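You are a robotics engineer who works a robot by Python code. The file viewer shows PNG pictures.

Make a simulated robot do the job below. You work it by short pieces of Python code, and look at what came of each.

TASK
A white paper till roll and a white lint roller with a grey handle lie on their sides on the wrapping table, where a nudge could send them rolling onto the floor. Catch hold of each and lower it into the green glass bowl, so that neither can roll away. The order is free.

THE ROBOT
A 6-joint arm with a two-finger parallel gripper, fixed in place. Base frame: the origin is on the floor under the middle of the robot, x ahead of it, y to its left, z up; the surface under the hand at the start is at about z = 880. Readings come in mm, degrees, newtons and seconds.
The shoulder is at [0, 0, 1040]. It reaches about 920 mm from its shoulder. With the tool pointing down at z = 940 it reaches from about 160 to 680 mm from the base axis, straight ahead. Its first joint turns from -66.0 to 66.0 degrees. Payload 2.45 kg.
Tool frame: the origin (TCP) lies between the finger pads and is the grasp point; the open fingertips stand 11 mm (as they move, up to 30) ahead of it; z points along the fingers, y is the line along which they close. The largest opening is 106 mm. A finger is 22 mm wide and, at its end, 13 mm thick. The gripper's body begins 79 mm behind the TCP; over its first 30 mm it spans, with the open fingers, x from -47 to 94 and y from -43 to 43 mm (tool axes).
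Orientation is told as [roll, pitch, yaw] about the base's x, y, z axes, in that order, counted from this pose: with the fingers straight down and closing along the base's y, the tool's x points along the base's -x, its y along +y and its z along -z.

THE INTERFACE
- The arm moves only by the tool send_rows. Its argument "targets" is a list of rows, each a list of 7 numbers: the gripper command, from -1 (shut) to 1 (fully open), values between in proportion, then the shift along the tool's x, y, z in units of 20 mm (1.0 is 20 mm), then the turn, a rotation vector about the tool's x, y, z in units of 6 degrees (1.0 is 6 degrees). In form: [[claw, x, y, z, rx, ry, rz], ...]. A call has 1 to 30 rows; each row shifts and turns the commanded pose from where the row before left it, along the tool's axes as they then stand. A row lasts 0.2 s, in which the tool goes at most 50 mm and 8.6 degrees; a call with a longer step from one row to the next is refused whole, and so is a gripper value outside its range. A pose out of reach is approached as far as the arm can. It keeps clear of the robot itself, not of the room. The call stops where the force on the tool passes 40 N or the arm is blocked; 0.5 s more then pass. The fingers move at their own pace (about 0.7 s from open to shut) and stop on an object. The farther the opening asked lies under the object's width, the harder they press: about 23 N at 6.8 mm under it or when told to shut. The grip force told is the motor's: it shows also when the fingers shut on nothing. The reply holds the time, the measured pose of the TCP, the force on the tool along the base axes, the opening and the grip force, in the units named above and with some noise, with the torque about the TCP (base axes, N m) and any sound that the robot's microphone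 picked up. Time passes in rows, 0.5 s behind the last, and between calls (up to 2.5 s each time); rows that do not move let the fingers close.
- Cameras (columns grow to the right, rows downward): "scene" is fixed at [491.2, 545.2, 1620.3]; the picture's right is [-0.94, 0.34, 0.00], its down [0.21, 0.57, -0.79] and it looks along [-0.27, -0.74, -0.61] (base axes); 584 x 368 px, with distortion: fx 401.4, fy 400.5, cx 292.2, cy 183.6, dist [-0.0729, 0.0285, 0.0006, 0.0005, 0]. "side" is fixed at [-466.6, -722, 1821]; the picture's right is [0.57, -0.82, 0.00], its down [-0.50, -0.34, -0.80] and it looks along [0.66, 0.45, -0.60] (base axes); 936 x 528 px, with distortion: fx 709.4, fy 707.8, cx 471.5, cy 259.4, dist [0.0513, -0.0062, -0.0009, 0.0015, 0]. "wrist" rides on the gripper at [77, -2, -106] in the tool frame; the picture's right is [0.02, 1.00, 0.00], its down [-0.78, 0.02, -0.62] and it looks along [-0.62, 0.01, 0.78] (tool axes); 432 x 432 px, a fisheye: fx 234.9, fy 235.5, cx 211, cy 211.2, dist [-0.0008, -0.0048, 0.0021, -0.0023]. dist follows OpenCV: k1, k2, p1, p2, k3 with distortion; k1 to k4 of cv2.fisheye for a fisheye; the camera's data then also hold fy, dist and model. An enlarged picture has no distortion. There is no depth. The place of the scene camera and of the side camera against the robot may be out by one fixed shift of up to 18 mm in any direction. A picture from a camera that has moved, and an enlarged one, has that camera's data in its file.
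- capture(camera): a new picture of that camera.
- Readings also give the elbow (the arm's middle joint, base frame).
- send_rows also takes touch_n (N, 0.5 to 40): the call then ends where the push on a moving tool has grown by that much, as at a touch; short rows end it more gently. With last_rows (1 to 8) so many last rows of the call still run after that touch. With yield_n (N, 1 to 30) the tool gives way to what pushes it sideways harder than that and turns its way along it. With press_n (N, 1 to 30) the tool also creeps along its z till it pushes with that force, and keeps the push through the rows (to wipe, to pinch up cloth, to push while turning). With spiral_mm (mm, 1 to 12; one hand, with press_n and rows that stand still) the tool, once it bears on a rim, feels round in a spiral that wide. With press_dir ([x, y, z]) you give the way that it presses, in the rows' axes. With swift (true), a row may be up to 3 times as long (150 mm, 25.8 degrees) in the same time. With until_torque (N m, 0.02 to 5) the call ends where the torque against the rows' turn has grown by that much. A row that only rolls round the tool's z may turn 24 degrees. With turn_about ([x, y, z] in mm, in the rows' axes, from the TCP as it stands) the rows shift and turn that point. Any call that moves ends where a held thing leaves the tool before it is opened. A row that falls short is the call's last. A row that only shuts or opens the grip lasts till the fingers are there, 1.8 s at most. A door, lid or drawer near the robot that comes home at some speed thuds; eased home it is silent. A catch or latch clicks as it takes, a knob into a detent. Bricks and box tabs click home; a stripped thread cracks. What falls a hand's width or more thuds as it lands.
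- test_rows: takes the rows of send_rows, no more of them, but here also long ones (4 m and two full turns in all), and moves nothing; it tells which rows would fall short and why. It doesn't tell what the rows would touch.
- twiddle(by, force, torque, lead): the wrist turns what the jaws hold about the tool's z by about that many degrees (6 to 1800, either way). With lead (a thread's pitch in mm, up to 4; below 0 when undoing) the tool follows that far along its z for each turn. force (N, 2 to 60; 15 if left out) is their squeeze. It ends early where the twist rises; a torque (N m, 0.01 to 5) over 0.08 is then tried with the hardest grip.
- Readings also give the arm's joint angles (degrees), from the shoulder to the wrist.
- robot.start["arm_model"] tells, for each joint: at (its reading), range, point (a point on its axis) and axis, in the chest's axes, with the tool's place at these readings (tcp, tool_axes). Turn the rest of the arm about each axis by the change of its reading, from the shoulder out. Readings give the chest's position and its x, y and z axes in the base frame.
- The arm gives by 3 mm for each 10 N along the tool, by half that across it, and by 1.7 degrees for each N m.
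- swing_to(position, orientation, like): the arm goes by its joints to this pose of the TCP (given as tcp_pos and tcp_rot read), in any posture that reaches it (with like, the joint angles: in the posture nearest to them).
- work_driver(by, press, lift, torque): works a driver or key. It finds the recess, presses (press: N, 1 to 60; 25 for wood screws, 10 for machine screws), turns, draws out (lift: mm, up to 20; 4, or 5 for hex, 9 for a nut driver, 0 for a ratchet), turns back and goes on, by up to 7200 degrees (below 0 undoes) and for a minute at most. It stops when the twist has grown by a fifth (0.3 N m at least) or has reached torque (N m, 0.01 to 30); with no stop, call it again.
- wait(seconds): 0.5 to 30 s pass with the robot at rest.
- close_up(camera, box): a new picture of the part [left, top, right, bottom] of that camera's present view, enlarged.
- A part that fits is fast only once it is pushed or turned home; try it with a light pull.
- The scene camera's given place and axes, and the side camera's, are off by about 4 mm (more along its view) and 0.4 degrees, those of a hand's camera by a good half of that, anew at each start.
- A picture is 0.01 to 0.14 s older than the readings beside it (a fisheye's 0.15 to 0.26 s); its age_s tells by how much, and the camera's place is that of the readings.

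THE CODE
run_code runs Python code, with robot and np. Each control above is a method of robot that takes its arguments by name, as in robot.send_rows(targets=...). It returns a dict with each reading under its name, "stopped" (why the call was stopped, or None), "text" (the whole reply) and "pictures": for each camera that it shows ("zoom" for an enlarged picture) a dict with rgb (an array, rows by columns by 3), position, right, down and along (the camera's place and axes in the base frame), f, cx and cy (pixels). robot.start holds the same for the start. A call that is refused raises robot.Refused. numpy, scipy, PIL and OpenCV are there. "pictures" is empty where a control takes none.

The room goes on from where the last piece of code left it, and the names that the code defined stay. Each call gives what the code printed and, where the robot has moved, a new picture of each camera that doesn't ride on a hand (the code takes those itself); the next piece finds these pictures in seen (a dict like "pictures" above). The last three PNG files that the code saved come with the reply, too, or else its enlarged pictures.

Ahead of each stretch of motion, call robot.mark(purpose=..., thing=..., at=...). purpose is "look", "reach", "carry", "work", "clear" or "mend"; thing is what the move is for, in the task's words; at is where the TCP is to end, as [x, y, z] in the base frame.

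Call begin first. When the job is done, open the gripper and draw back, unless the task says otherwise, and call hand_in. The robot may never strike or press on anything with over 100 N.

Request:
begin()

```text
The code runs in /workdir/runs/start0.
time: 0.0
tcp_pos: [278.6, -349.4, 1239.7]
tcp_rot: [0.0, 0.0, 0.0]
contact_force: [0.5, -0.6, 0.4]
torque: [-0.01, 0.02, 0.0]
gripper_width: 105.8
finger_force: 0.0
joint angles: [51.6, 16.3, 0.0, 63.9, 0.0, 90.0, -51.6]
elbow: [50.9, -68.2, 1339.7]
chest position: [-1.5, -1.0, 1040.1]
chest axes: [[1.0, 0.0, 0.0], [0.0, 1.0, 0.0], [0.0, 0.0, 1.0]]
at 0 s; pictures: scene, side
```

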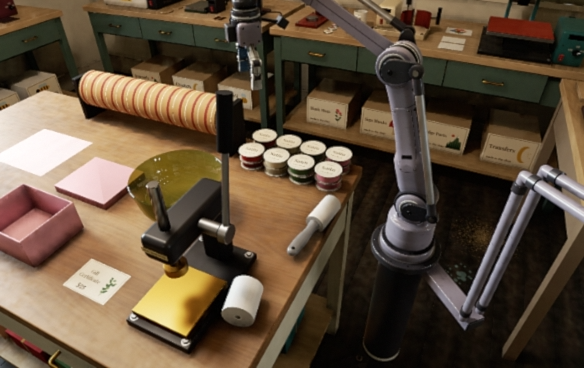

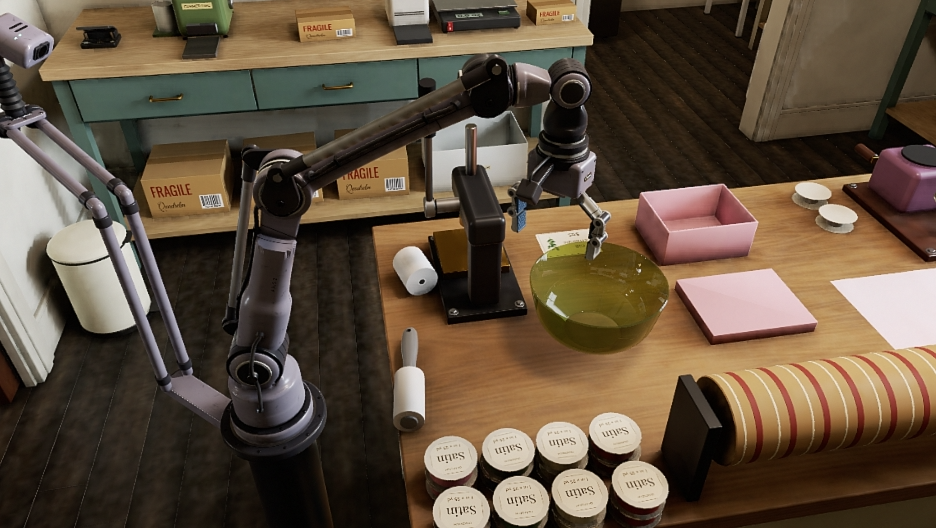

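```python
import numpy as np, cv2
from PIL import Image
print(robot.start.keys())
print(robot.start['arm_model'])
for k,p in robot.start['pictures'].items():
    print(k,{a:b for a,b in p.items() if a!='rgb'})
def zoom(cam,box,name):
    r=robot.close_up(camera=cam,box=box)
    p=r['pictures']['zoom']
    Image.fromarray(p['rgb']).save(name)
    print(name,p['rgb'].shape,{a:b for a,b in p.items() if a!='rgb'})
    return p
z1=zoom('scene',[200,170,360,340],'z1.png')
z2=zoom('side',[350,220,560,450],'z2.png')
r=robot.capture(camera='wrist');w0=r['pictures']['wrist'];Image.fromarray(w0['rgb']).save('w0.png');print({a:b for a,b in w0.items() if a!='rgb'})
```

```text
dict_keys(['stopped', 'text', 'time', 'tcp_pos', 'tcp_rot', 'contact_force', 'torque', 'gripper_width', 'finger_force', 'joint angles', 'elbow', 'chest position', 'chest axes', 'pictures', 'arm_model'])
{'at': [51.56, 16.3, 0.0, 63.9, -0.01, 90.0, -51.56], 'range': [[-64.0, 64.0], [-52.0, 84.0], [0.0, 0.0], [28.0, 167.0], [-164.0, 164.0], [-115.0, 115.0], [-172.0, 172.0]], 'point': [[0.0, 0.0, -115.0], [0.0, 0.0, 0.0], [16.3, -20.6, 89.8], [54.4, -68.6, 299.5], [215.2, -271.2, 426.2], [277.4, -349.5, 426.2], [277.4, -349.5, 362.2]], 'axis': [[0.0, 0.0, -1.0], [0.0, 0.0, 0.0], [0.0, 0.0, 0.0], [0.0, 0.0, 0.0], [0.6217, -0.7833, 0.0], [0.7833, 0.6217, -0.0001], [-0.0001, -0.0001, -1.0]], 'slides': [False, False, False, False, False, False, False], 'tcp': [277.4, -349.5, 200.2], 'tool_axes': [[-1.0, 0.0, 0.0001], [0.0, 1.0, -0.0001], [-0.0001, -0.0001, -1.0]]}
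scene {'position': array([ 491.2,  545.2, 1620.3]), 'right': array([-0.9388,  0.3444,  0.    ]), 'down': array([ 0.2101,  0.5726, -0.7924]), 'along': array([-0.2729, -0.744 , -0.61  ]), 'f': 401.4, 'cx': 292.2, 'cy': 183.6, 'fy': 400.5, 'dist': array([-0.0729,  0.0285,  0.0006,  0.0005,  0.    ]), 'model': 'radial', 'age_s': 0.038}
wrist {'position': array([ 200.1, -351.1, 1346.6]), 'right': array([-2.130e-02,  9.998e-01,  5.000e-04]), 'down': array([0.7842, 0.0163, 0.6203]), 'along': array([ 0.6201,  0.0136, -0.7843]), 'f': 234.9, 'cx': 211.0, 'cy': 211.2, 'fy': 235.5, 'dist': array([-0.0008, -0.0048,  0.0021, -0.0023]), 'model': 'fisheye', 'age_s': 0.178}
side {'position': array([-466.6, -722. , 1821. ]), 'right': array([ 0.5657, -0.8246,  0.    ]), 'down': array([-0.4989, -0.3422, -0.7963]), 'along': array([ 0.6566,  0.4505, -0.605 ]), 'f': 709.4, 'cx': 471.5, 'cy': 259.4, 'fy': 707.8, 'dist': array([ 0.0513, -0.0062, -0.0009,  0.0015,  0.    ]), 'model': 'radial', 'age_s': 0.048}
z1.png (372, 584, 3) {'position': array([ 491.2,  545.2, 1620.3]), 'right': array([-0.9388,  0.3444,  0.    ]), 'down': array([ 0.2101,  0.5726, -0.7924]), 'along': array([-0.2729, -0.744 , -0.61  ]), 'f': 865.8, 'cx': 318.9, 'cy': 29.4, 'age_s': 0.038}
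z2.png (526, 936, 3) {'position': array([-466.6, -722. , 1821. ]), 'right': array([ 0.5657, -0.8246,  0.    ]), 'down': array([-0.4989, -0.3422, -0.7963]), 'along': array([ 0.6566,  0.4505, -0.605 ]), 'f': 1621.7, 'cx': 505.7, 'cy': 90.1, 'age_s': 0.048}
{'position': array([ 200.1, -351.1, 1346.6]), 'right': array([-2.130e-02,  9.998e-01,  5.000e-04]), 'down': array([0.7842, 0.0163, 0.6203]), 'along': array([ 0.6201,  0.0136, -0.7843]), 'f': 234.9, 'cx': 211.0, 'cy': 211.2, 'fy': 235.5, 'dist': array([-0.0008, -0.0048,  0.0021, -0.0023]), 'model': 'fisheye', 'age_s': 0.178}
at 0 s; pictures: z1.png, z2.png, w0.png
```

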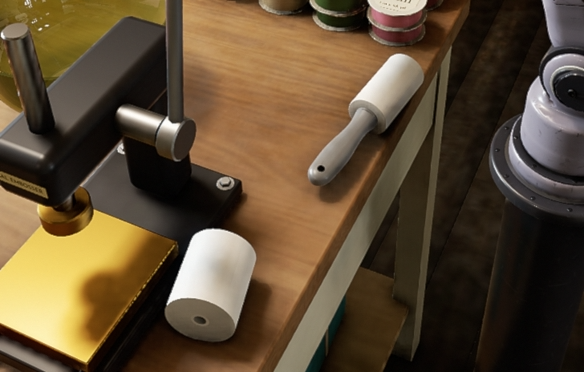

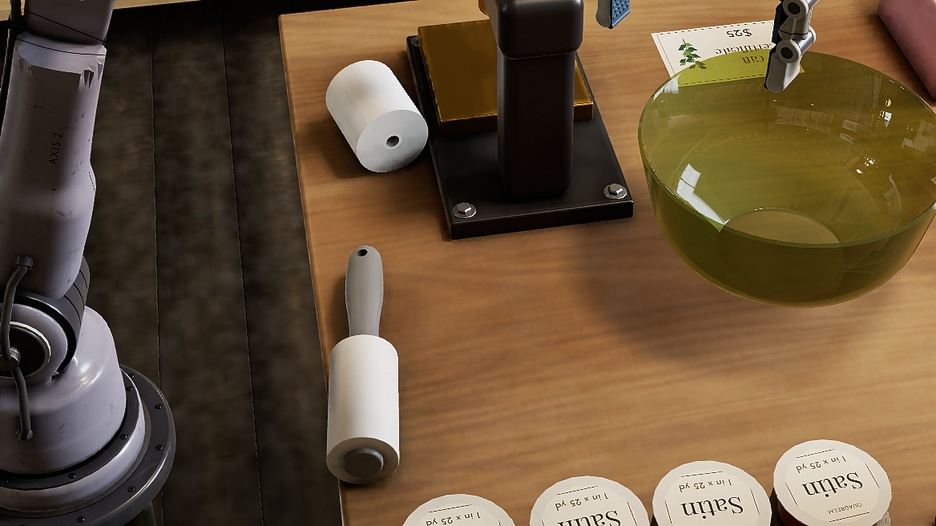

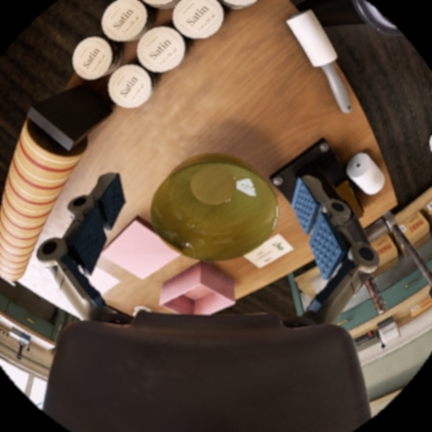

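```python
def ray(p,u,v):
    fy=p.get('fy',p['f'])
    K=np.array([[p['f'],0,p['cx']],[0,fy,p['cy']],[0,0,1.]])
    if p.get('model')=='fisheye':
        xy=cv2.fisheye.undistortPoints(np.array([[[u,v]]],float),K,np.array(p['dist'],float))[0,0]
    elif p.get('model')=='radial':
        xy=cv2.undistortPoints(np.array([[[u,v]]],float),K,np.array(p['dist'],float))[0,0]
    else: xy=[(u-p['cx'])/p['f'],(v-p['cy'])/fy]
    d=xy[0]*np.array(p['right'])+xy[1]*np.array(p['down'])+np.array(p['along'])
    return np.array(p['position'],float),d/np.linalg.norm(d)
def proj(p,X):
    X=np.atleast_2d(np.array(X,float))-p['position']
    c=np.stack([X@p['right'],X@p['down'],X@p['along']],1)
    fy=p.get('fy',p['f'])
    K=np.array([[p['f'],0,p['cx']],[0,fy,p['cy']],[0,0,1.]])
    if p.get('model')=='fisheye':
        return cv2.fisheye.projectPoints(c[None],np.zeros(3),np.zeros(3),K,np.array(p['dist'],float))[0][0]
    d=np.array(p['dist'],float) if p.get('model')=='radial' else np.zeros(5)
    return cv2.projectPoints(c,np.zeros(3),np.zeros(3),K,d)[0][:,0]
def onz(p,u,v,z):
    o,d=ray(p,u,v);return o+d*(z-o[2])/d[2]
def tri(*obs):
    A=np.zeros((3,3));b=np.zeros(3);R=[]
    for p,u,v in obs:
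        o,d=ray(p,u,v);M=np.eye(3)-np.outer(d,d);A+=M;b+=M@o;R.append((o,M))
    X=np.linalg.solve(A,b)
    return X.round(1),[round(float(np.linalg.norm(M@(X-o))),1) for o,M in R]
np.set_printoptions(suppress=True,precision=2)
a1=zoom('scene',[205,265,301,335],'a1.png')
a2=zoom('side',[365,230,495,310],'a2.png')
a3=zoom('wrist',[270,0,400,210],'a3.png')
```

```text
a1.png (372, 584, 3) {'position': array([ 491.2,  545.2, 1620.3]), 'right': array([-0.94,  0.34,  0.  ]), 'down': array([ 0.21,  0.57, -0.79]), 'along': array([-0.27, -0.74, -0.61]), 'f': 2079.5, 'cx': 497.9, 'cy': -423.9, 'age_s': 0.038}
a2.png (526, 936, 3) {'position': array([-466.6, -722. , 1821. ]), 'right': array([ 0.57, -0.82,  0.  ]), 'down': array([-0.5 , -0.34, -0.8 ]), 'along': array([ 0.66,  0.45, -0.6 ]), 'f': 4653.0, 'cx': 739.9, 'cy': 193.2, 'age_s': 0.048}
a3.png (432, 432, 3) {'position': array([ 200.1, -351.1, 1346.6]), 'right': array([-0.02,  1.  ,  0.  ]), 'down': array([0.78, 0.02, 0.62]), 'along': array([ 0.62,  0.01, -0.78]), 'f': 201.9, 'cx': -1.2, 'cy': 432.8, 'age_s': 0.178}
at 0 s; pictures: a1.png, a2.png, a3.png
```

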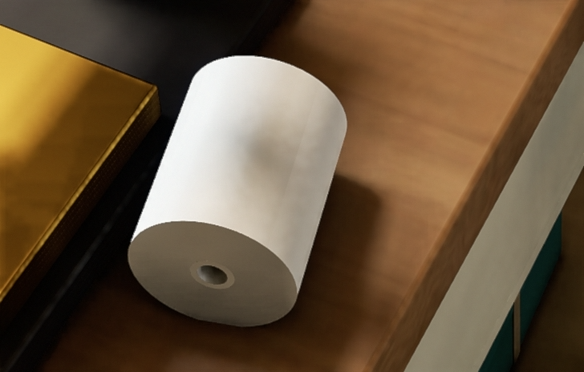

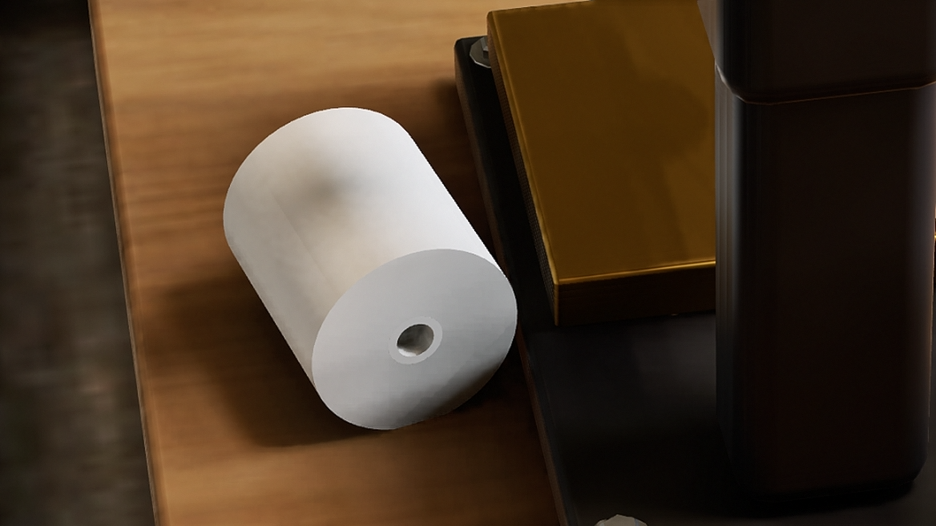

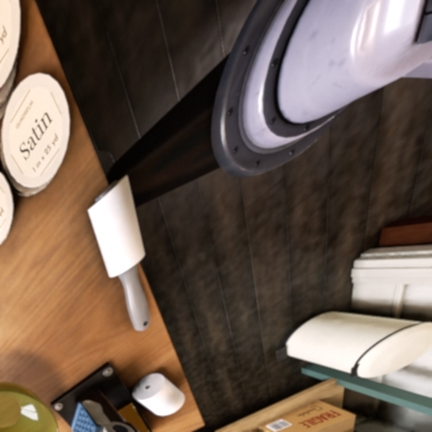

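```python
b1=zoom('scene',[270,185,360,265],'b1.png')
b2=zoom('side',[360,318,470,440],'b2.png')
b3=zoom('side',[380,60,600,340],'b3.png')
```

```text
b1.png (372, 584, 3) {'position': array([ 491.2,  545.2, 1620.3]), 'right': array([-0.94,  0.34,  0.  ]), 'down': array([ 0.21,  0.57, -0.79]), 'along': array([-0.27, -0.74, -0.61]), 'f': 1856.9, 'cx': 185.9, 'cy': -6.8, 'age_s': 0.038}
b2.png (526, 936, 3) {'position': array([-466.6, -722. , 1821. ]), 'right': array([ 0.57, -0.82,  0.  ]), 'down': array([-0.5 , -0.34, -0.8 ]), 'along': array([ 0.66,  0.45, -0.6 ]), 'f': 3061.3, 'cx': 711.5, 'cy': -253.4, 'age_s': 0.048}
b3.png (526, 936, 3) {'position': array([-466.6, -722. , 1821. ]), 'right': array([ 0.57, -0.82,  0.  ]), 'down': array([-0.5 , -0.34, -0.8 ]), 'along': array([ 0.66,  0.45, -0.6 ]), 'f': 1333.9, 'cx': 433.4, 'cy': 373.8, 'age_s': 0.048}
at 0 s; pictures: b1.png, b2.png, b3.png
```

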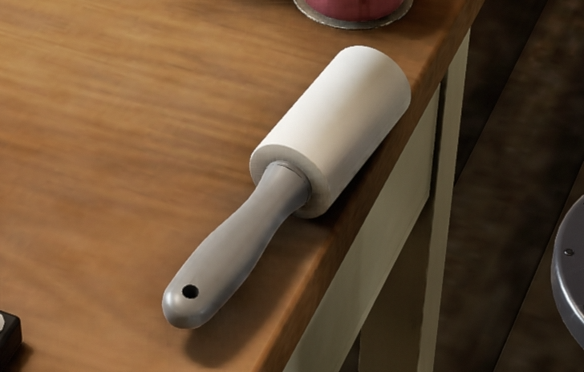

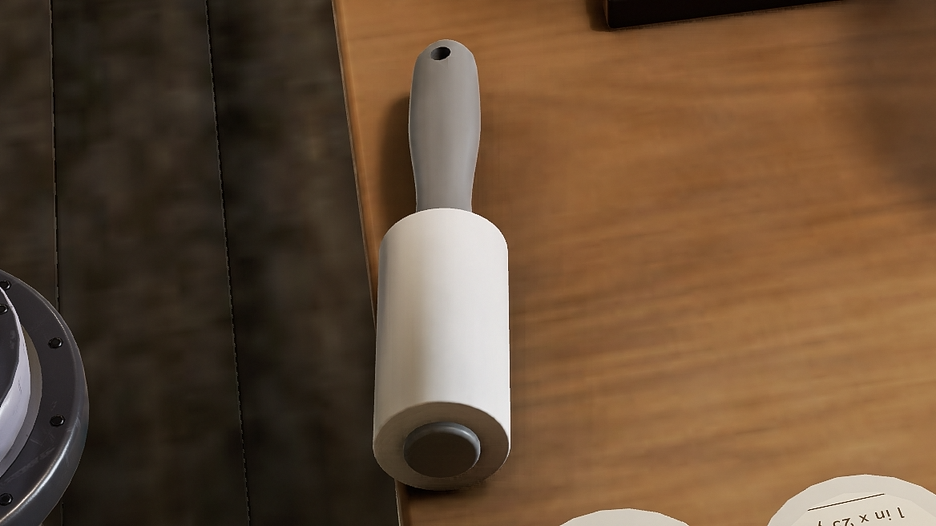

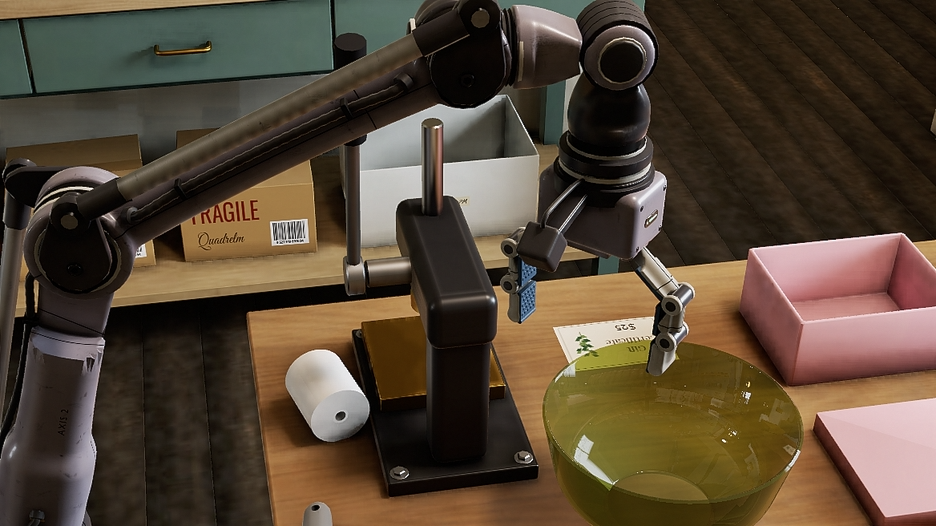

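```python
c1=zoom('scene',[110,80,270,240],'c1.png')
c2=zoom('side',[515,235,685,360],'c2.png')
c3=zoom('scene',[110,210,280,360],'c3.png')
```

```text
c1.png (372, 584, 3) {'position': array([ 491.2,  545.2, 1620.3]), 'right': array([-0.94,  0.34,  0.  ]), 'down': array([ 0.21,  0.57, -0.79]), 'along': array([-0.27, -0.74, -0.61]), 'f': 914.6, 'cx': 528.9, 'cy': 241.3, 'age_s': 0.038}
c2.png (526, 936, 3) {'position': array([-466.6, -722. , 1821. ]), 'right': array([ 0.57, -0.82,  0.  ]), 'down': array([-0.5 , -0.34, -0.8 ]), 'along': array([ 0.66,  0.45, -0.6 ]), 'f': 2979.3, 'cx': -68.8, 'cy': 102.7, 'age_s': 0.048}
c3.png (372, 584, 3) {'position': array([ 491.2,  545.2, 1620.3]), 'right': array([-0.94,  0.34,  0.  ]), 'down': array([ 0.21,  0.57, -0.79]), 'along': array([-0.27, -0.74, -0.61]), 'f': 964.4, 'cx': 531.4, 'cy': -63.6, 'age_s': 0.038}
at 0 s; pictures: c1.png, c2.png, c3.png
```

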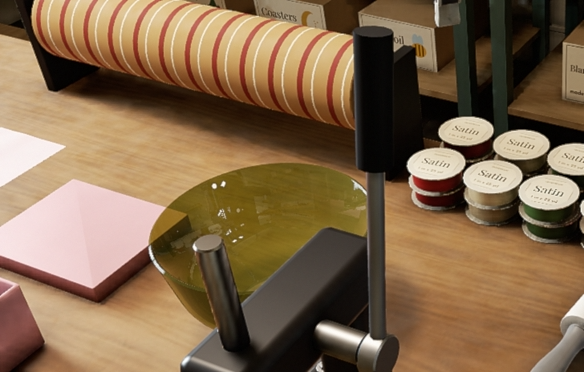

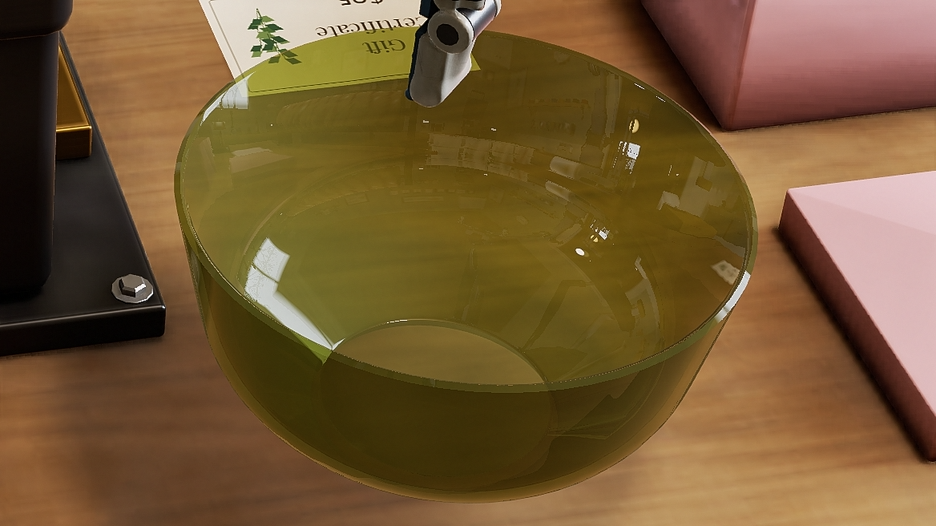

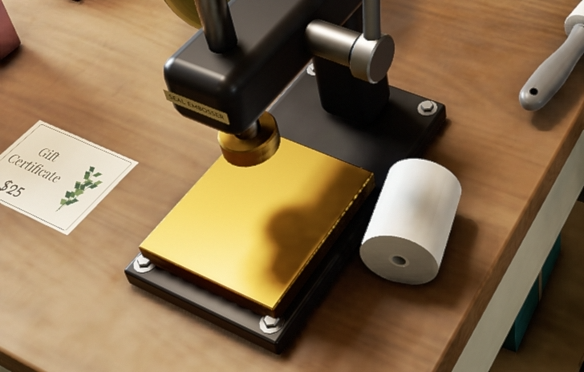

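```python
S=robot.start['pictures']['scene'];D=robot.start['pictures']['side']
print('hole',tri((b1,190,291),(b2,440,53)),tri((b1,190,291),(b2,440,53),(a3,145,323)))
print('bolt1',tri((c3,427,106),(z2,464,209)),tri((c3,427,106),(z2,464,209),(a3,108,371)))
print('ram top',tri((c1,207,243),(b3,432,122)))
print('lever top',tri((c1,373,31),(b3,349,40)))
print('lever hub',tri((c3,372,58),(b3,354,276)))
print('gold corner',tri((a1,157,86),(a2,555,281)))
print('gold corner2',tri((c3,273,309),(a2,489,12)))
print('card corner',tri((c3,68,235),(z2,652,34)))
print('lid corner',tri((c1,73,180),(D,817,322)),tri((c1,93,288),(D,676,281)))
print('paper corner',tri((c1,66,146),(D,831,281)))
for z in (900,910,920):
    print(z,'till ends',onz(a1,212,274,z),onz(a2,416,340,z),onz(a3,147,386,z))
Image.fromarray(cv2.resize(w0['rgb'],None,fx=3,fy=3,interpolation=cv2.INTER_CUBIC)).save('w0b.png')
d1=zoom('side',[410,400,680,528],'d1.png')
d2=zoom('scene',[230,120,370,200],'d2.png')
```

```text
hole (array([263.6, -76.4, 919.3]), [2.7, 2.7]) (array([265.3, -75.2, 920. ]), [3.7, 2.6, 2.7])
bolt1 (array([ 365.2, -105.5,  906.4]), [2.7, 2.7]) (array([ 365.6, -104.6,  907.2]), [2.8, 2.9, 1.3])
ram top (array([ 531.6,  -33.3, 1213.3]), [2.6, 2.6])
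lever top (array([ 391.1,  -43.5, 1352.4]), [2.0, 2.0])
lever hub (array([ 423.6,  -11.1, 1080.6]), [2.5, 2.5])
gold corner (array([435. , -30.2, 922.4]), [3.3, 3.3])
gold corner2 (array([539.5,  74.1, 922.7]), [3.5, 3.5])
card corner (array([705.2, -91. , 882.2]), [4.8, 4.8])
lid corner (array([ 727.4, -687.4,  905. ]), [4.5, 4.5]) (array([ 697.6, -425.1,  905.4]), [3.4, 3.4])
paper corner (array([ 727.6, -677.9,  982.1]), [22.5, 22.5])
900 till ends [430.91  52.48 900.  ] [412.54   4.58 900.  ] [403.58   6.92 900.  ]
910 till ends [431.75  59.32 910.  ] [402.99  -3.31 910.  ] [399.02  -1.1  910.  ]
920 till ends [432.58  66.16 920.  ] [393.45 -11.2  920.  ] [394.47  -9.12 920.  ]
d1.png (526, 936, 3) {'position': array([-466.6, -722. , 1821. ]), 'right': array([ 0.57, -0.82,  0.  ]), 'down': array([-0.5 , -0.34, -0.8 ]), 'along': array([ 0.66,  0.45, -0.6 ]), 'f': 2474.2, 'cx': 214.0, 'cy': -411.0, 'age_s': 0.048}
d2.png (372, 584, 3) {'position': array([ 491.2,  545.2, 1620.3]), 'right': array([-0.94,  0.34,  0.  ]), 'down': array([ 0.21,  0.57, -0.79]), 'along': array([-0.27, -0.74, -0.61]), 'f': 1667.6, 'cx': 259.5, 'cy': 284.9, 'age_s': 0.038}
at 0 s; pictures: w0b.png, d1.png, d2.png
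```

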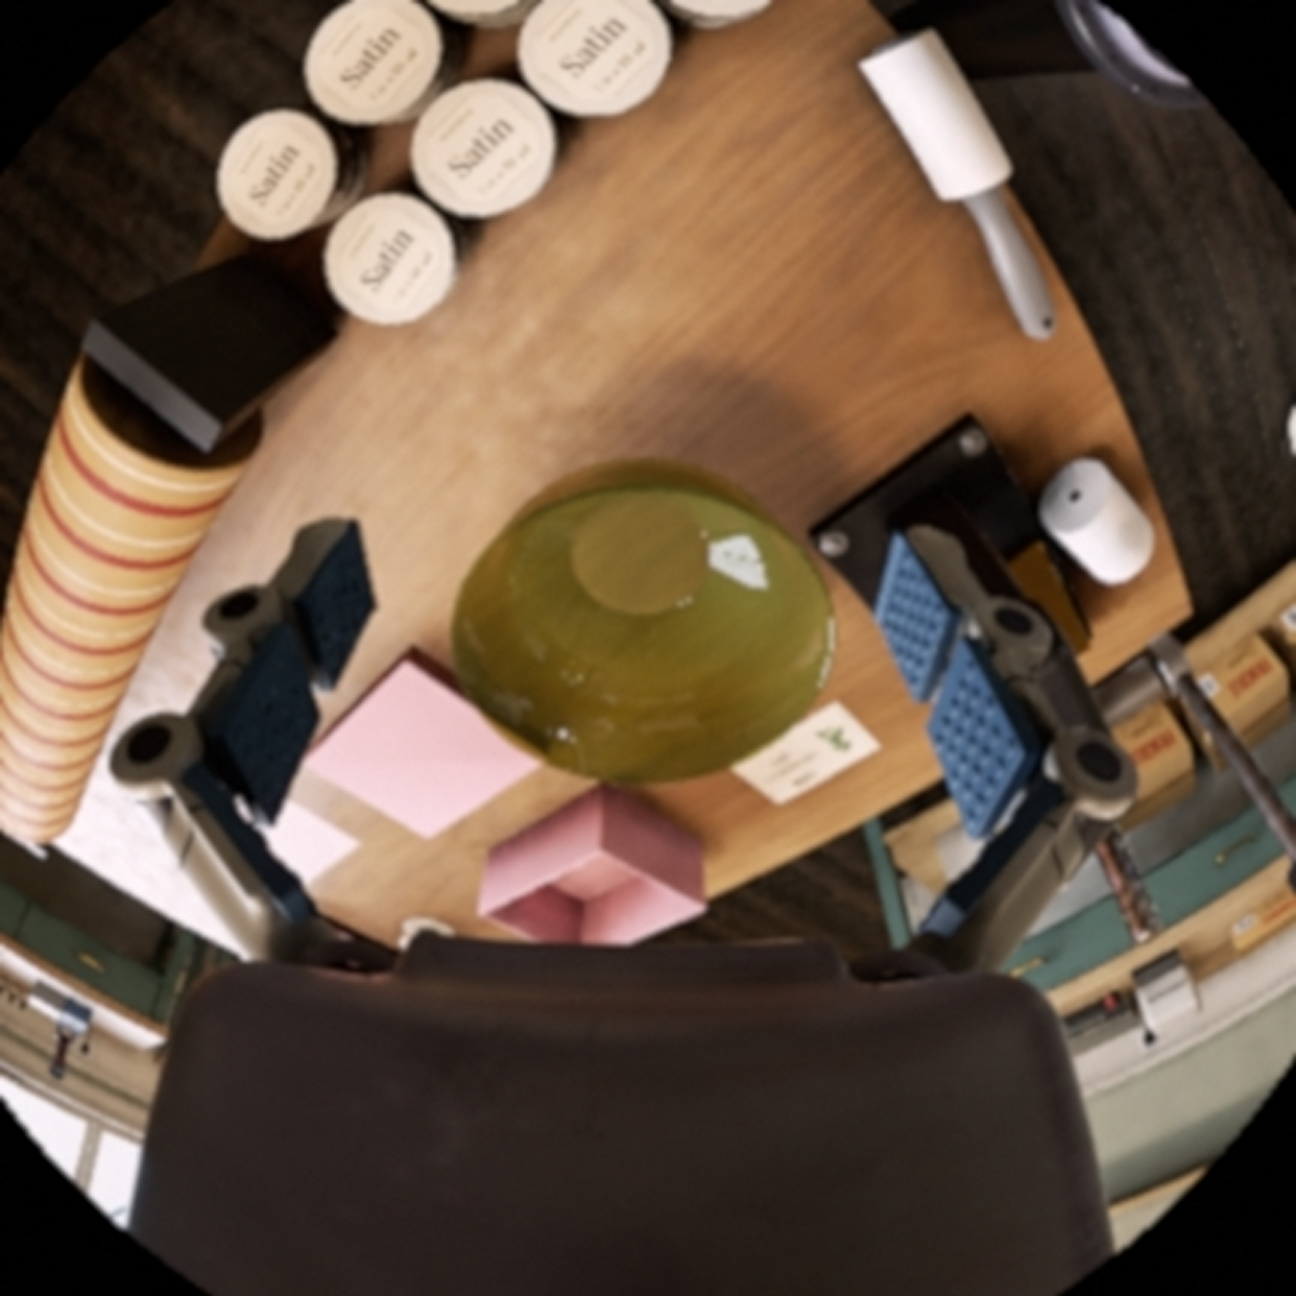

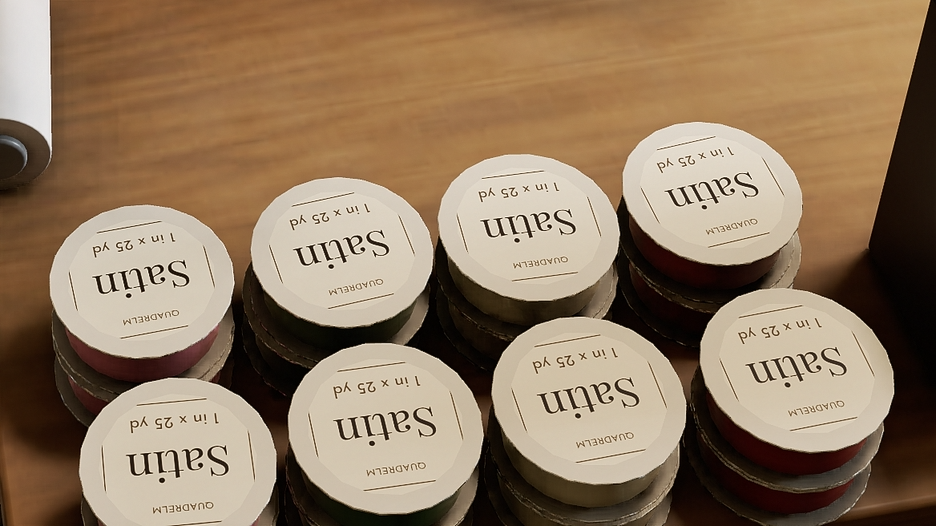

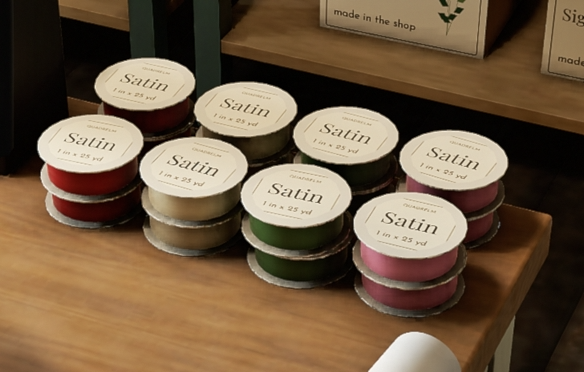

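```python
from scipy.optimize import least_squares
from scipy.spatial.transform import Rotation as Rot
W=lambda u,v:(w0,(u+.5)/3-.5,(v+.5)/3-.5)
L={
'sp1':[W(391,259),(d1,712,192),(d2,91,142)],
'sp2':[W(483,148),(d1,529,227),(d2,194,166)],
'sp3':[W(595,47),(d1,342,252),(d2,297,194)],
'sp4':[W(277,175),(d1,797,367),(d2,145,83)],
'sp5':[W(373,58),(d1,588,400),(d2,247,107)],
'sp6':[(d1,142,281),(d2,410,223)],
'sp7':[(d1,384,427),(d2,346,135)],
'hole':[W(1046,323),(b1,190,291),(b2,440,53)],
'bolt1':[W(973,441),(c3,427,106),(z2,464,209)],
'bolt2':[W(834,543),(c2,132,286)],
'card1':[W(881,744),(c3,68,235),(z2,652,34)],
'card2':[W(837,701),(c3,138,162),(c2,247,99)],
'card3':[W(733,769),(c3,39,121),(c2,480,70)],
'till':[W(1075,496),(a2,416,340)],
'ram':[(c1,207,243),(b3,432,122)],
'lever':[(c1,373,31),(b3,349,40)],
'g1':[(a1,157,86),(a2,555,281)],
'g2':[(c3,273,309),(a2,489,12)],
'tcorner':[W(1192,612),(z2,279,15)],
}
def camid(p):
    P=np.array(p['position'])
    return 0 if np.linalg.norm(P-S['position'])<1 else 1 if np.linalg.norm(P-D['position'])<1 else 2
def corr(p,x):
    i=camid(p);q=dict(p)
    t=x[6*i:6*i+3]+(x[18:21] if i<2 else 0);R=Rot.from_rotvec(np.radians(x[6*i+3:6*i+6]))
    q['position']=np.array(p['position'])+t
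    for k in('right','down','along'):q[k]=R.apply(p[k])
    return q
names=list(L)
X0=np.concatenate([tri(*L[n])[0] for n in names])
def res(x):
    r=[]
    for j,n in enumerate(names):
        X=x[21+3*j:24+3*j]
        for p,u,v in L[n]:
            s=0.5 if p is w0 else 1.2
            r+=list((proj(corr(p,x),X)[0]-[u,v])/s)
        if n.startswith('card'): r.append((X[2]-880.5)/3)
    zs=[x[23+3*j] for j,n in enumerate(names) if n.startswith('sp')]
    r+=list((np.array(zs)-np.mean(zs))/.7)
    r+=list(x[0:3]/3)+list(x[3:6]/.3)+list(x[6:9]/3)+list(x[9:12]/.3)+list(x[12:15]/1.8)+list(x[15:18]/.2)+list(x[18:21]/8)
    return np.array(r)
sol=least_squares(res,np.r_[np.zeros(21),X0]);xb=sol.x
print(xb[:21].reshape(-1,3),sol.cost,len(sol.fun))
for j,n in enumerate(names):print(n,xb[21+3*j:24+3*j])
C=lambda p:corr(p,xb)
```

```text
[[-0.59 -0.36  1.34]
 [-0.08 -0.36 -0.05]
 [ 1.13  1.14 -1.95]
 [ 0.08  0.08  0.04]
 [-0.2  -0.28  1.91]
 [ 0.01  0.08  0.  ]
 [ 3.86  5.6  -4.32]] 9.56332373290457 127
sp1 [ 250.97 -492.21  934.84]
sp2 [ 188.43 -434.31  934.65]
sp3 [ 130.63 -373.57  934.62]
sp4 [ 187.65 -560.92  934.91]
sp5 [ 124.65 -496.72  934.96]
sp6 [  69.19 -311.1   934.8 ]
sp7 [  66.8  -434.08  934.54]
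hole [268.4  -70.5  914.79]
bolt1 [ 369.3  -100.05  901.86]
bolt2 [ 456.84 -195.78  908.38]
card1 [709.48 -85.43 878.73]
card2 [ 647.08 -150.09  878.81]
card3 [ 738.54 -239.08  879.26]
till [398.86  -0.93 911.56]
ram [ 535.17  -27.55 1209.75]
lever [ 394.21  -37.97 1348.31]
g1 [439.67 -24.32 918.47]
g2 [544.14  79.87 918.82]
tcorner [528.56 247.33 876.93]
at 0 s; pictures: none, as the robot has not moved
```

```python
def circ(c,ax,r,n=180):
    ax=np.array(ax,float);ax/=np.linalg.norm(ax)
    e1=np.cross(ax,[0,0,1.]) if abs(ax[2])<.9 else np.cross(ax,[1.,0,0]);e1/=np.linalg.norm(e1);e2=np.cross(ax,e1)
    t=np.linspace(0,2*np.pi,n);return np.array(c)+r*(np.outer(np.cos(t),e1)+np.outer(np.sin(t),e2))
def cres(p,pts,c,ax,r):
    out=[]
    for u,v in pts:
        o,d=ray(p,u,v);X=o+d*((c-o)@ax)/(d@ax);out.append(np.linalg.norm(X-c)-r)
    return out
def cyl(x):
    c=x[:3];a=np.radians(x[3]);ax=np.array([np.cos(a),np.sin(a),0]);return c,ax,x[4],x[5]
def rt(x):
    c,ax,r,l=cyl(x);A=c+ax*l/2;B=c-ax*l/2
    o=cres(C(a1),[(128,256),(185,221),(250,238),(297,291),(245,327),(170,306)],A,ax,r)
    o+=cres(C(a1),[(205,65),(243,55),(300,68),(340,103)],B,ax,r)
    o+=cres(C(a2),[(312,368),(345,293),(440,249),(517,312),(480,388),(385,429)],B,ax,r)
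    o+=cres(C(a2),[(223,215),(255,150),(345,107),(390,118)],A,ax,r)
    return o
s=least_squares(rt,[418,32,912,60,32,80]);print('till',s.x,np.abs(s.fun).max());till=s.x
def rl(x):
    c,ax,r,l=cyl(x);A=c+ax*l/2;B=c-ax*l/2
    o=cres(C(b1),[(250,165),(272,144),(310,160),(331,195),(310,218)],A,ax,r)
    o+=cres(C(b1),[(355,45),(390,59),(410,92)],B,ax,r)
    o+=cres(C(b2),[(373,446),(440,401),(510,445),(440,490)],B,ax,r)
    o+=cres(C(b2),[(390,227),(443,208),(498,227)],A,ax,r)
    return o
s=least_squares(rl,[170,-170,905,45,25,100]);print('lint',s.x,np.abs(s.fun).max());lint=s.x
print('handle tip',onz(C(b1),181,322,lint[2]),onz(C(b2),445,42,lint[2]+5), 'cap',onz(C(b2),441,452,lint[2]))
def rb(x):
    c=x[:3];ax=np.array([0,0,1.]);r=x[3]
    o=cres(C(c2),[(175,180),(200,112),(300,45),(380,29),(560,45),(660,92),(730,160),(757,235),(700,337),(600,382),(480,391),(350,370),(240,305)],c,ax,r)
    o+=cres(C(c1),[(149,245),(175,200),(230,170),(290,162),(345,174),(165,277)],c,ax,r)
    o+=cres(C(w0),[W(*q)[1:] for q in [(452,635),(640,487),(836,635),(640,783),(520,745),(770,745)]],c,ax,r)
    return o
s=least_squares(rb,[520,-330,1000,140]);print('bowl',s.x,s.fun);bowl=s.x
def rb2(x):
    c=x[:3];ax=np.array([0,0,1.]);r=x[3]
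    o=cres(C(c2),[(420,320),(335,350),(510,345),(549,410),(321,385)],c,ax,r)
    o+=cres(C(w0),[W(*q)[1:] for q in [(572,550),(640,614),(708,555),(600,503)]],c,ax,r)
    return o
s=least_squares(rb2,[520,-330,885,50]);print('bowl floor',s.x,s.fun)
T=lambda *o:tri(*[(C(p),u,v) for p,u,v in o])
print('hub',T((c3,372,58),(b3,354,276)))
for nm,(p,u,v,z) in dict(baseA=(c3,445,103,897),baseB=(c3,277,345,897),baseC=(c3,125,270,897),baseA2=(z2,450,224,897),baseD=(z2,634,202,897),baseA2low=(z2,451,239,879),baseB2=(a2,456,39,897)).items():print(nm,onz(C(p),u,v,z))
print('edge',[onz(C(z2),u,v,879) for u,v in[(279,15),(310,280),(343,520)]])
```

```text
till [418.78  33.07 912.29  59.05  33.67  80.23] 0.5818542548102741
lint [ 146.   -168.27  904.62   38.31   25.58   99.47] 0.6276593095431799
handle tip [277.04 -61.16 904.62] [279.07 -64.03 909.62] cap [ 104.34 -200.51  904.62]
bowl [ 491.49 -337.02 1003.79  124.33] [-0.29  0.14  1.15  0.48  1.36 -0.24 -1.3  -0.35 -0.4   0.01 -0.31  2.45
  0.21  0.08 -0.98  2.77  1.11 -0.64  2.51  1.14 -2.69 -1.13 -0.95 -2.49
 -1.65]
bowl floor [ 481.4  -340.83  896.21   52.  ] [-0.45 -0.03 -0.17 -1.36 -0.79 -0.83  2.11 -0.23  1.75]
hub (array([ 427.6,   -5.3, 1076.6]), [0.3, 0.3])
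baseA [ 351.34 -102.32  897.  ]
baseB [547.22  97.71 897.  ]
baseC [658.09 -15.15 897.  ]
baseA2 [352.05 -97.07 897.  ]
baseD [ 463.79 -210.7   897.  ]
baseA2low [353.1  -96.84 879.  ]
baseB2 [549.39  98.88 897.  ]
edge [array([525.89, 244.76, 879.  ]), array([246.9 , -30.04, 879.  ]), array([  72.98, -206.16,  879.  ])]
at 0 s; pictures: none, as the robot has not moved
```

```python
sil=[(181,235),(190,272),(205,332),(222,370),(250,410),(290,448),(340,478),(400,497),(460,503),(520,497),(580,480),(630,455),(675,420),(705,382),(730,325)]
pc=C(c2)
for z in range(880,1006,6):
    rr=[np.linalg.norm(onz(pc,u,v,z)[:2]-bowl[:2]) for u,v in sil]
    print(z,round(min(rr[:8]),1),round(min(rr[8:]),1))
def overlay(p,curves,name,sc=1):
    im=cv2.resize(p['rgb'],None,fx=sc,fy=sc,interpolation=cv2.INTER_CUBIC).copy()
    for c in curves:
        q=(proj(p,c)+.5)*sc-.5
        if len(q)==1: cv2.circle(im,tuple(q[0].round().astype(int).tolist()),3,(255,0,0),1)
        else: cv2.polylines(im,[q.round().astype(np.int32)],False,(0,255,255),1)
    Image.fromarray(im).save(name)
e1=zoom('scene',[170,185,270,275],'e1.png')
e2=zoom('side',[400,150,520,250],'e2.png')
e3=zoom('side',[490,120,630,270],'e3.png')
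```

```text
880 62.6 62.1
886 68.7 68.1
892 74.9 74.1
898 81.0 80.1
904 87.1 85.8
910 93.3 91.2
916 98.6 96.8
922 102.3 101.4
928 105.6 106.0
934 108.3 109.6
940 110.3 113.2
946 112.3 115.8
952 114.7 117.5
958 115.3 119.2
964 116.1 119.9
970 117.3 120.1
976 119.0 120.7
982 120.6 121.7
988 121.6 123.1
994 123.0 124.9
1000 124.8 127.1
e1.png (372, 584, 3) {'position': array([ 491.2,  545.2, 1620.3]), 'right': array([-0.94,  0.34,  0.  ]), 'down': array([ 0.21,  0.57, -0.79]), 'along': array([-0.27, -0.74, -0.61]), 'f': 1638.6, 'cx': 589.4, 'cy': -5.6, 'age_s': 0.038}
e2.png (526, 936, 3) {'position': array([-466.6, -722. , 1821. ]), 'right': array([ 0.57, -0.82,  0.  ]), 'down': array([-0.5 , -0.34, -0.8 ]), 'along': array([ 0.66,  0.45, -0.6 ]), 'f': 3727.7, 'cx': 528.3, 'cy': 575.0, 'age_s': 0.048}
e3.png (526, 936, 3) {'position': array([-466.6, -722. , 1821. ]), 'right': array([ 0.57, -0.82,  0.  ]), 'down': array([-0.5 , -0.34, -0.8 ]), 'along': array([ 0.66,  0.45, -0.6 ]), 'f': 2486.5, 'cx': 158.8, 'cy': 488.3, 'age_s': 0.048}
at 0 s; pictures: e1.png, e2.png, e3.png
```

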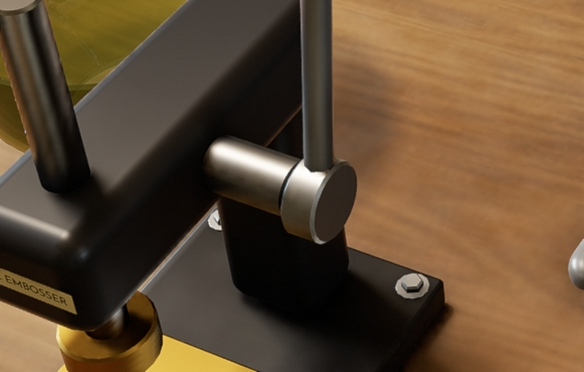

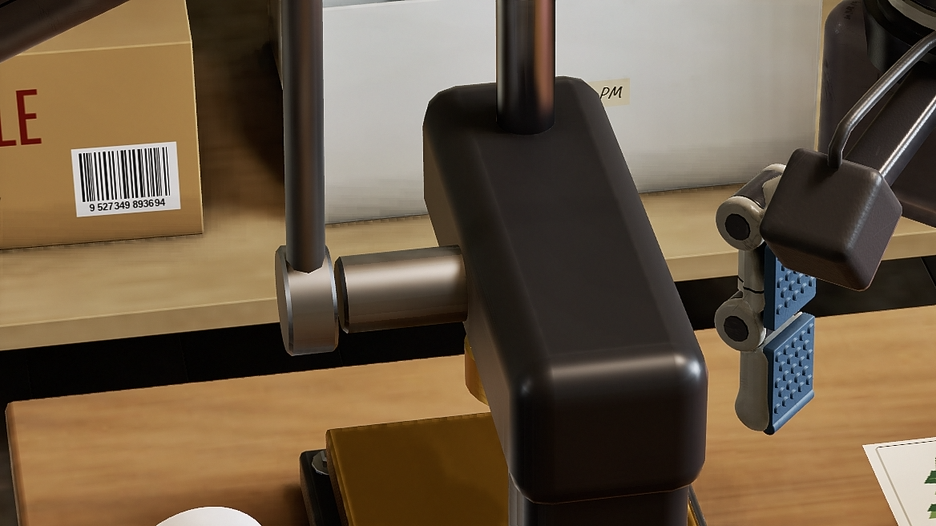

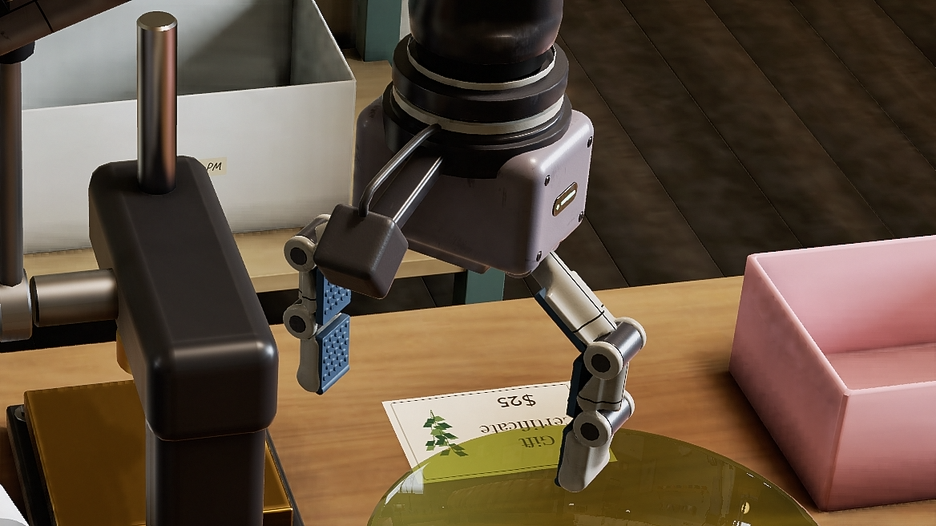

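```python
from scipy.interpolate import CubicSpline, PchipInterpolator
R0=np.diag([-1.,1,-1])
def RM(rpy): return Rot.from_euler('xyz',rpy,degrees=True).as_matrix()@R0
state=dict(robot.start)
def cur(): return np.array(state['tcp_pos'],float),np.array(state['tcp_rot'],float)
def plan(wps,v=36,w=6.5,start=None,nmin=3):
    p0,r0=start if start is not None else cur()
    P=np.array([p0]+[a for a,b in wps],float);Rr=np.array([r0]+[b for a,b in wps],float)
    d=np.maximum(np.linalg.norm(np.diff(P,axis=0),axis=1)/v,np.linalg.norm(np.diff(Rr,axis=0),axis=1)/w)
    s=np.r_[0,np.cumsum(d)]
    fp=CubicSpline(s,P,bc_type='natural');fr=PchipInterpolator(s,Rr)
    n=max(nmin,int(np.ceil(s[-1]))+2)
    k=np.arange(n);sp=np.minimum(1,np.minimum(k+1,n-k)/3.);u=np.r_[0,np.cumsum(sp)]/sp.sum()*s[-1]
    return [(fp(t),fr(t)) for t in u]
def rows_of(path,g):
    out=[];gs=np.broadcast_to(g,len(path)-1)
    for (pa,ra),(pb,rb_),gg in zip(path[:-1],path[1:],gs):
        A=RM(ra);B=RM(rb_)
        out.append([float(gg)]+list(A.T@(pb-pa)/20)+list(Rot.from_matrix(A.T@B).as_rotvec(degrees=True)/6))
    return [[float(a) for a in r] for r in out]
def send(rows,**k):
    global state
    state=robot.send_rows(targets=rows,**k);print(state['text']);return state
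G=lambda mm:mm/53.-1
print('hub',T((e1,318,168),(e2,305,265)),'ram base',T((e1,66,180),(e2,526,120)))
PO=np.array([352,-99,0.]);PT=np.array([.706,.708,0]);PN=np.array([-.708,.706,0])
pc_=lambda X:np.stack([(X-PO)@PT,(X-PO)@PN,X[...,2]],-1)
print('hub face',pc_(onz(C(e1),337,203,1076.6)))
print('head',[pc_(onz(C(e2),u,v,1108)) for u,v in[(515,372),(705,362),(428,95),(590,80)]])
def box(Q,lo,hi): 
    lo=np.array(lo);hi=np.array(hi);q=np.maximum(lo-Q,Q-hi);return np.linalg.norm(np.maximum(q,0),axis=1)+np.minimum(q.max(1),0)
def caps(X,a,b,r):
    a=np.array(a,float);b=np.array(b,float);t=np.clip((X-a)@(b-a)/((b-a)@(b-a)),0,1);return np.linalg.norm(X-a-np.outer(t,b-a),axis=1)-r
def obst(X):
    Q=pc_(X)
    return dict(table=(X[:,2]-879).min(),base=box(Q,[0,-160,870],[280,0,898]).min(),gold=box(Q,[114,-150,870],[263,-9,919]).min(),
      col=box(Q,[15,-112,870],[85,-45,1115]).min(),head=box(Q,[15,-112,1030],[215,-45,1115]).min(),hub=box(Q,[100,-50,1056],[140,24,1097]).min(),
      lever=caps(X,[427.6,-5.3,1077],[394,-38,1348],14).min(),ram=caps(X,[535,-27.5,1000],[535,-27.5,1210],12).min(),
      rim=np.hypot(np.linalg.norm(X[:,:2]-bowl[:2],axis=1)-122,X[:,2]-1004).min()-3)
def grid(lo,hi,st=10):
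    return np.stack(np.meshgrid(*[np.linspace(a,b,max(2,int((b-a)/st)+1)) for a,b in zip(lo,hi)]),-1).reshape(-1,3)
def hand(op):
    tip=11+np.sqrt(57**2-(42-(106-op)/2)**2)-38.5;h=op/2
    f=np.vstack([grid([-11,h,tip-32],[11,h+13,tip],5),grid([-15,h,tip-80],[15,h+26,tip-28],7)])
    return np.vstack([f,f*[1,-1,1],grid([-47,-47,-165],[47,47,-79]),grid([47,-20,-135],[96,20,-85]),grid([-42,-42,-268],[42,42,-165],14)])
def clear(path,pts):
    m={}
    for i,(p,r) in enumerate(path):
        for k,v in obst(pts@RM(r).T+p).items():
            if k not in m or v<m[k][0]: m[k]=(round(float(v)),i)
    return m
rT=np.array([0,-30,till[3]-90]);zT=RM(rT)[:,2]
gT=till[:3]-4*zT
pre=gT-85*zT
path=plan([([272,-170,1175],[0,-8,-10]),([290,10,1090],[0,-23,-25]),(gT-150*zT+[0,-6,-4],rT),(pre,rT)],v=42)
print(len(path),pre,clear(path,hand(106)))
print(clear(plan([(gT,rT)],start=path[-1]),hand(106)),clear([(gT,rT)],hand(78)))
print(robot.test_rows(targets=rows_of(path+[(gT,rT)],1))['text'])
for p,r in path:print(p,r)
```

```text
hub (array([ 425.2,   -7.7, 1094.7]), [0.5, 0.5]) ram base (array([ 534.7,  -27.4, 1107.2]), [0.7, 0.7])
hub face [ 117.2    20.72 1076.6 ]
head [array([  15.3 ,  -44.93, 1108.  ]), array([   9.21, -109.22, 1108.  ]), array([ 204.29,  -46.36, 1108.  ]), array([ 203.96, -108.6 , 1108.  ])]
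17 [380.62  55.95 989.37] {'table': (95, 16), 'base': (105, 16), 'gold': (102, 16), 'col': (104, 16), 'head': (112, 6), 'hub': (55, 16), 'lever': (56, 16), 'ram': (155, 16), 'rim': (197, 6)}
{'table': (22, 5), 'base': (22, 5), 'gold': (37, 5), 'col': (62, 5), 'head': (83, 5), 'hub': (35, 3), 'lever': (45, 3), 'ram': (120, 5), 'rim': (207, 5)} {'table': (12, 0), 'base': (16, 0), 'gold': (28, 0), 'col': (61, 0), 'head': (83, 0), 'hub': (35, 0), 'lever': (45, 0), 'ram': (120, 0), 'rim': (214, 0)}
every row is in reach
[ 278.6 -349.4 1239.7] [0. 0. 0.]
[ 278.47 -337.09 1235.63] [ 0.   -0.35 -0.55]
[ 278.17 -312.48 1227.45] [ 0.   -1.17 -1.72]
[ 277.49 -275.59 1214.92] [ 0.   -2.62 -3.63]
[ 276.33 -238.75 1201.86] [ 0.   -4.32 -5.71]
[ 274.44 -201.99 1187.98] [ 0.   -6.22 -7.94]
[ 271.57 -165.33 1173.02] [  0.    -8.27 -10.31]
[ 268.09 -128.85 1156.89] [  0.   -10.76 -13.02]
[ 265.98  -92.77 1140.  ] [  0.   -13.68 -16.05]
[ 267.5   -57.31 1122.83] [  0.   -16.85 -19.19]
[ 274.91  -22.71 1105.87] [  0.   -20.05 -22.27]
[ 290.49   10.8  1089.62] [  0.   -23.07 -25.06]
[ 314.73   41.54 1073.58] [  0.   -26.6  -28.12]
[ 341.56   62.53 1053.61] [  0.   -29.56 -30.59]
[ 363.74   66.14 1025.04] [  0.   -30.   -30.95]
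[ 375.27   60.04 1001.62] [  0.   -30.   -30.95]
[380.62  55.95 989.37] [  0.   -30.   -30.95]
at 0 s; pictures: scene, side
```

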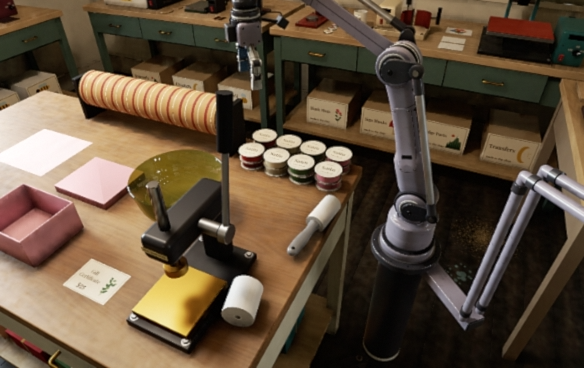

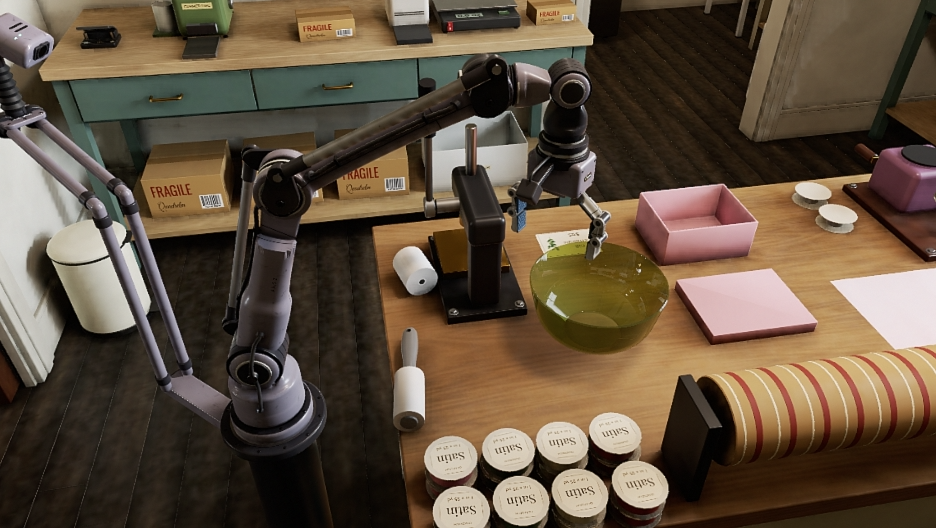

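```python
robot.mark(purpose='reach',thing='white paper till roll',at=[float(a) for a in gT])
send(rows_of(path,1))
def cylc(x):
    c,ax,r,l=cyl(x);return [circ(c+ax*l/2,ax,r),circ(c-ax*l/2,ax,r)]
w1=robot.capture(camera='wrist')['pictures']['wrist']
overlay(w1,cylc(till),'w1.png',2)
f1=robot.close_up(camera='wrist',box=[110,70,310,270])['pictures']['zoom'];overlay(f1,[],'f1.png',2)
```

```text
time: 3.7
tcp_pos: [378.1, 55.8, 989.1]
tcp_rot: [0.1, -29.7, -31.1]
contact_force: [0.7, 0.0, -1.1]
torque: [-0.02, -0.03, 0.02]
gripper_width: 105.8
finger_force: 0.1
joint angles: [-22.0, -6.0, 0.0, 125.0, -24.6, 72.5, 56.9]
elbow: [-29.6, -12.8, 1351.2]
joints allow a turn about the tool's z of: [110.0, -230.0]
chest position: [-1.5, -1.0, 1040.1]
chest axes: [[1.0, 0.0, 0.0], [0.0, 1.0, 0.0], [0.0, 0.0, 1.0]]
at 4 s; pictures: scene, side, w1.png, f1.png
```

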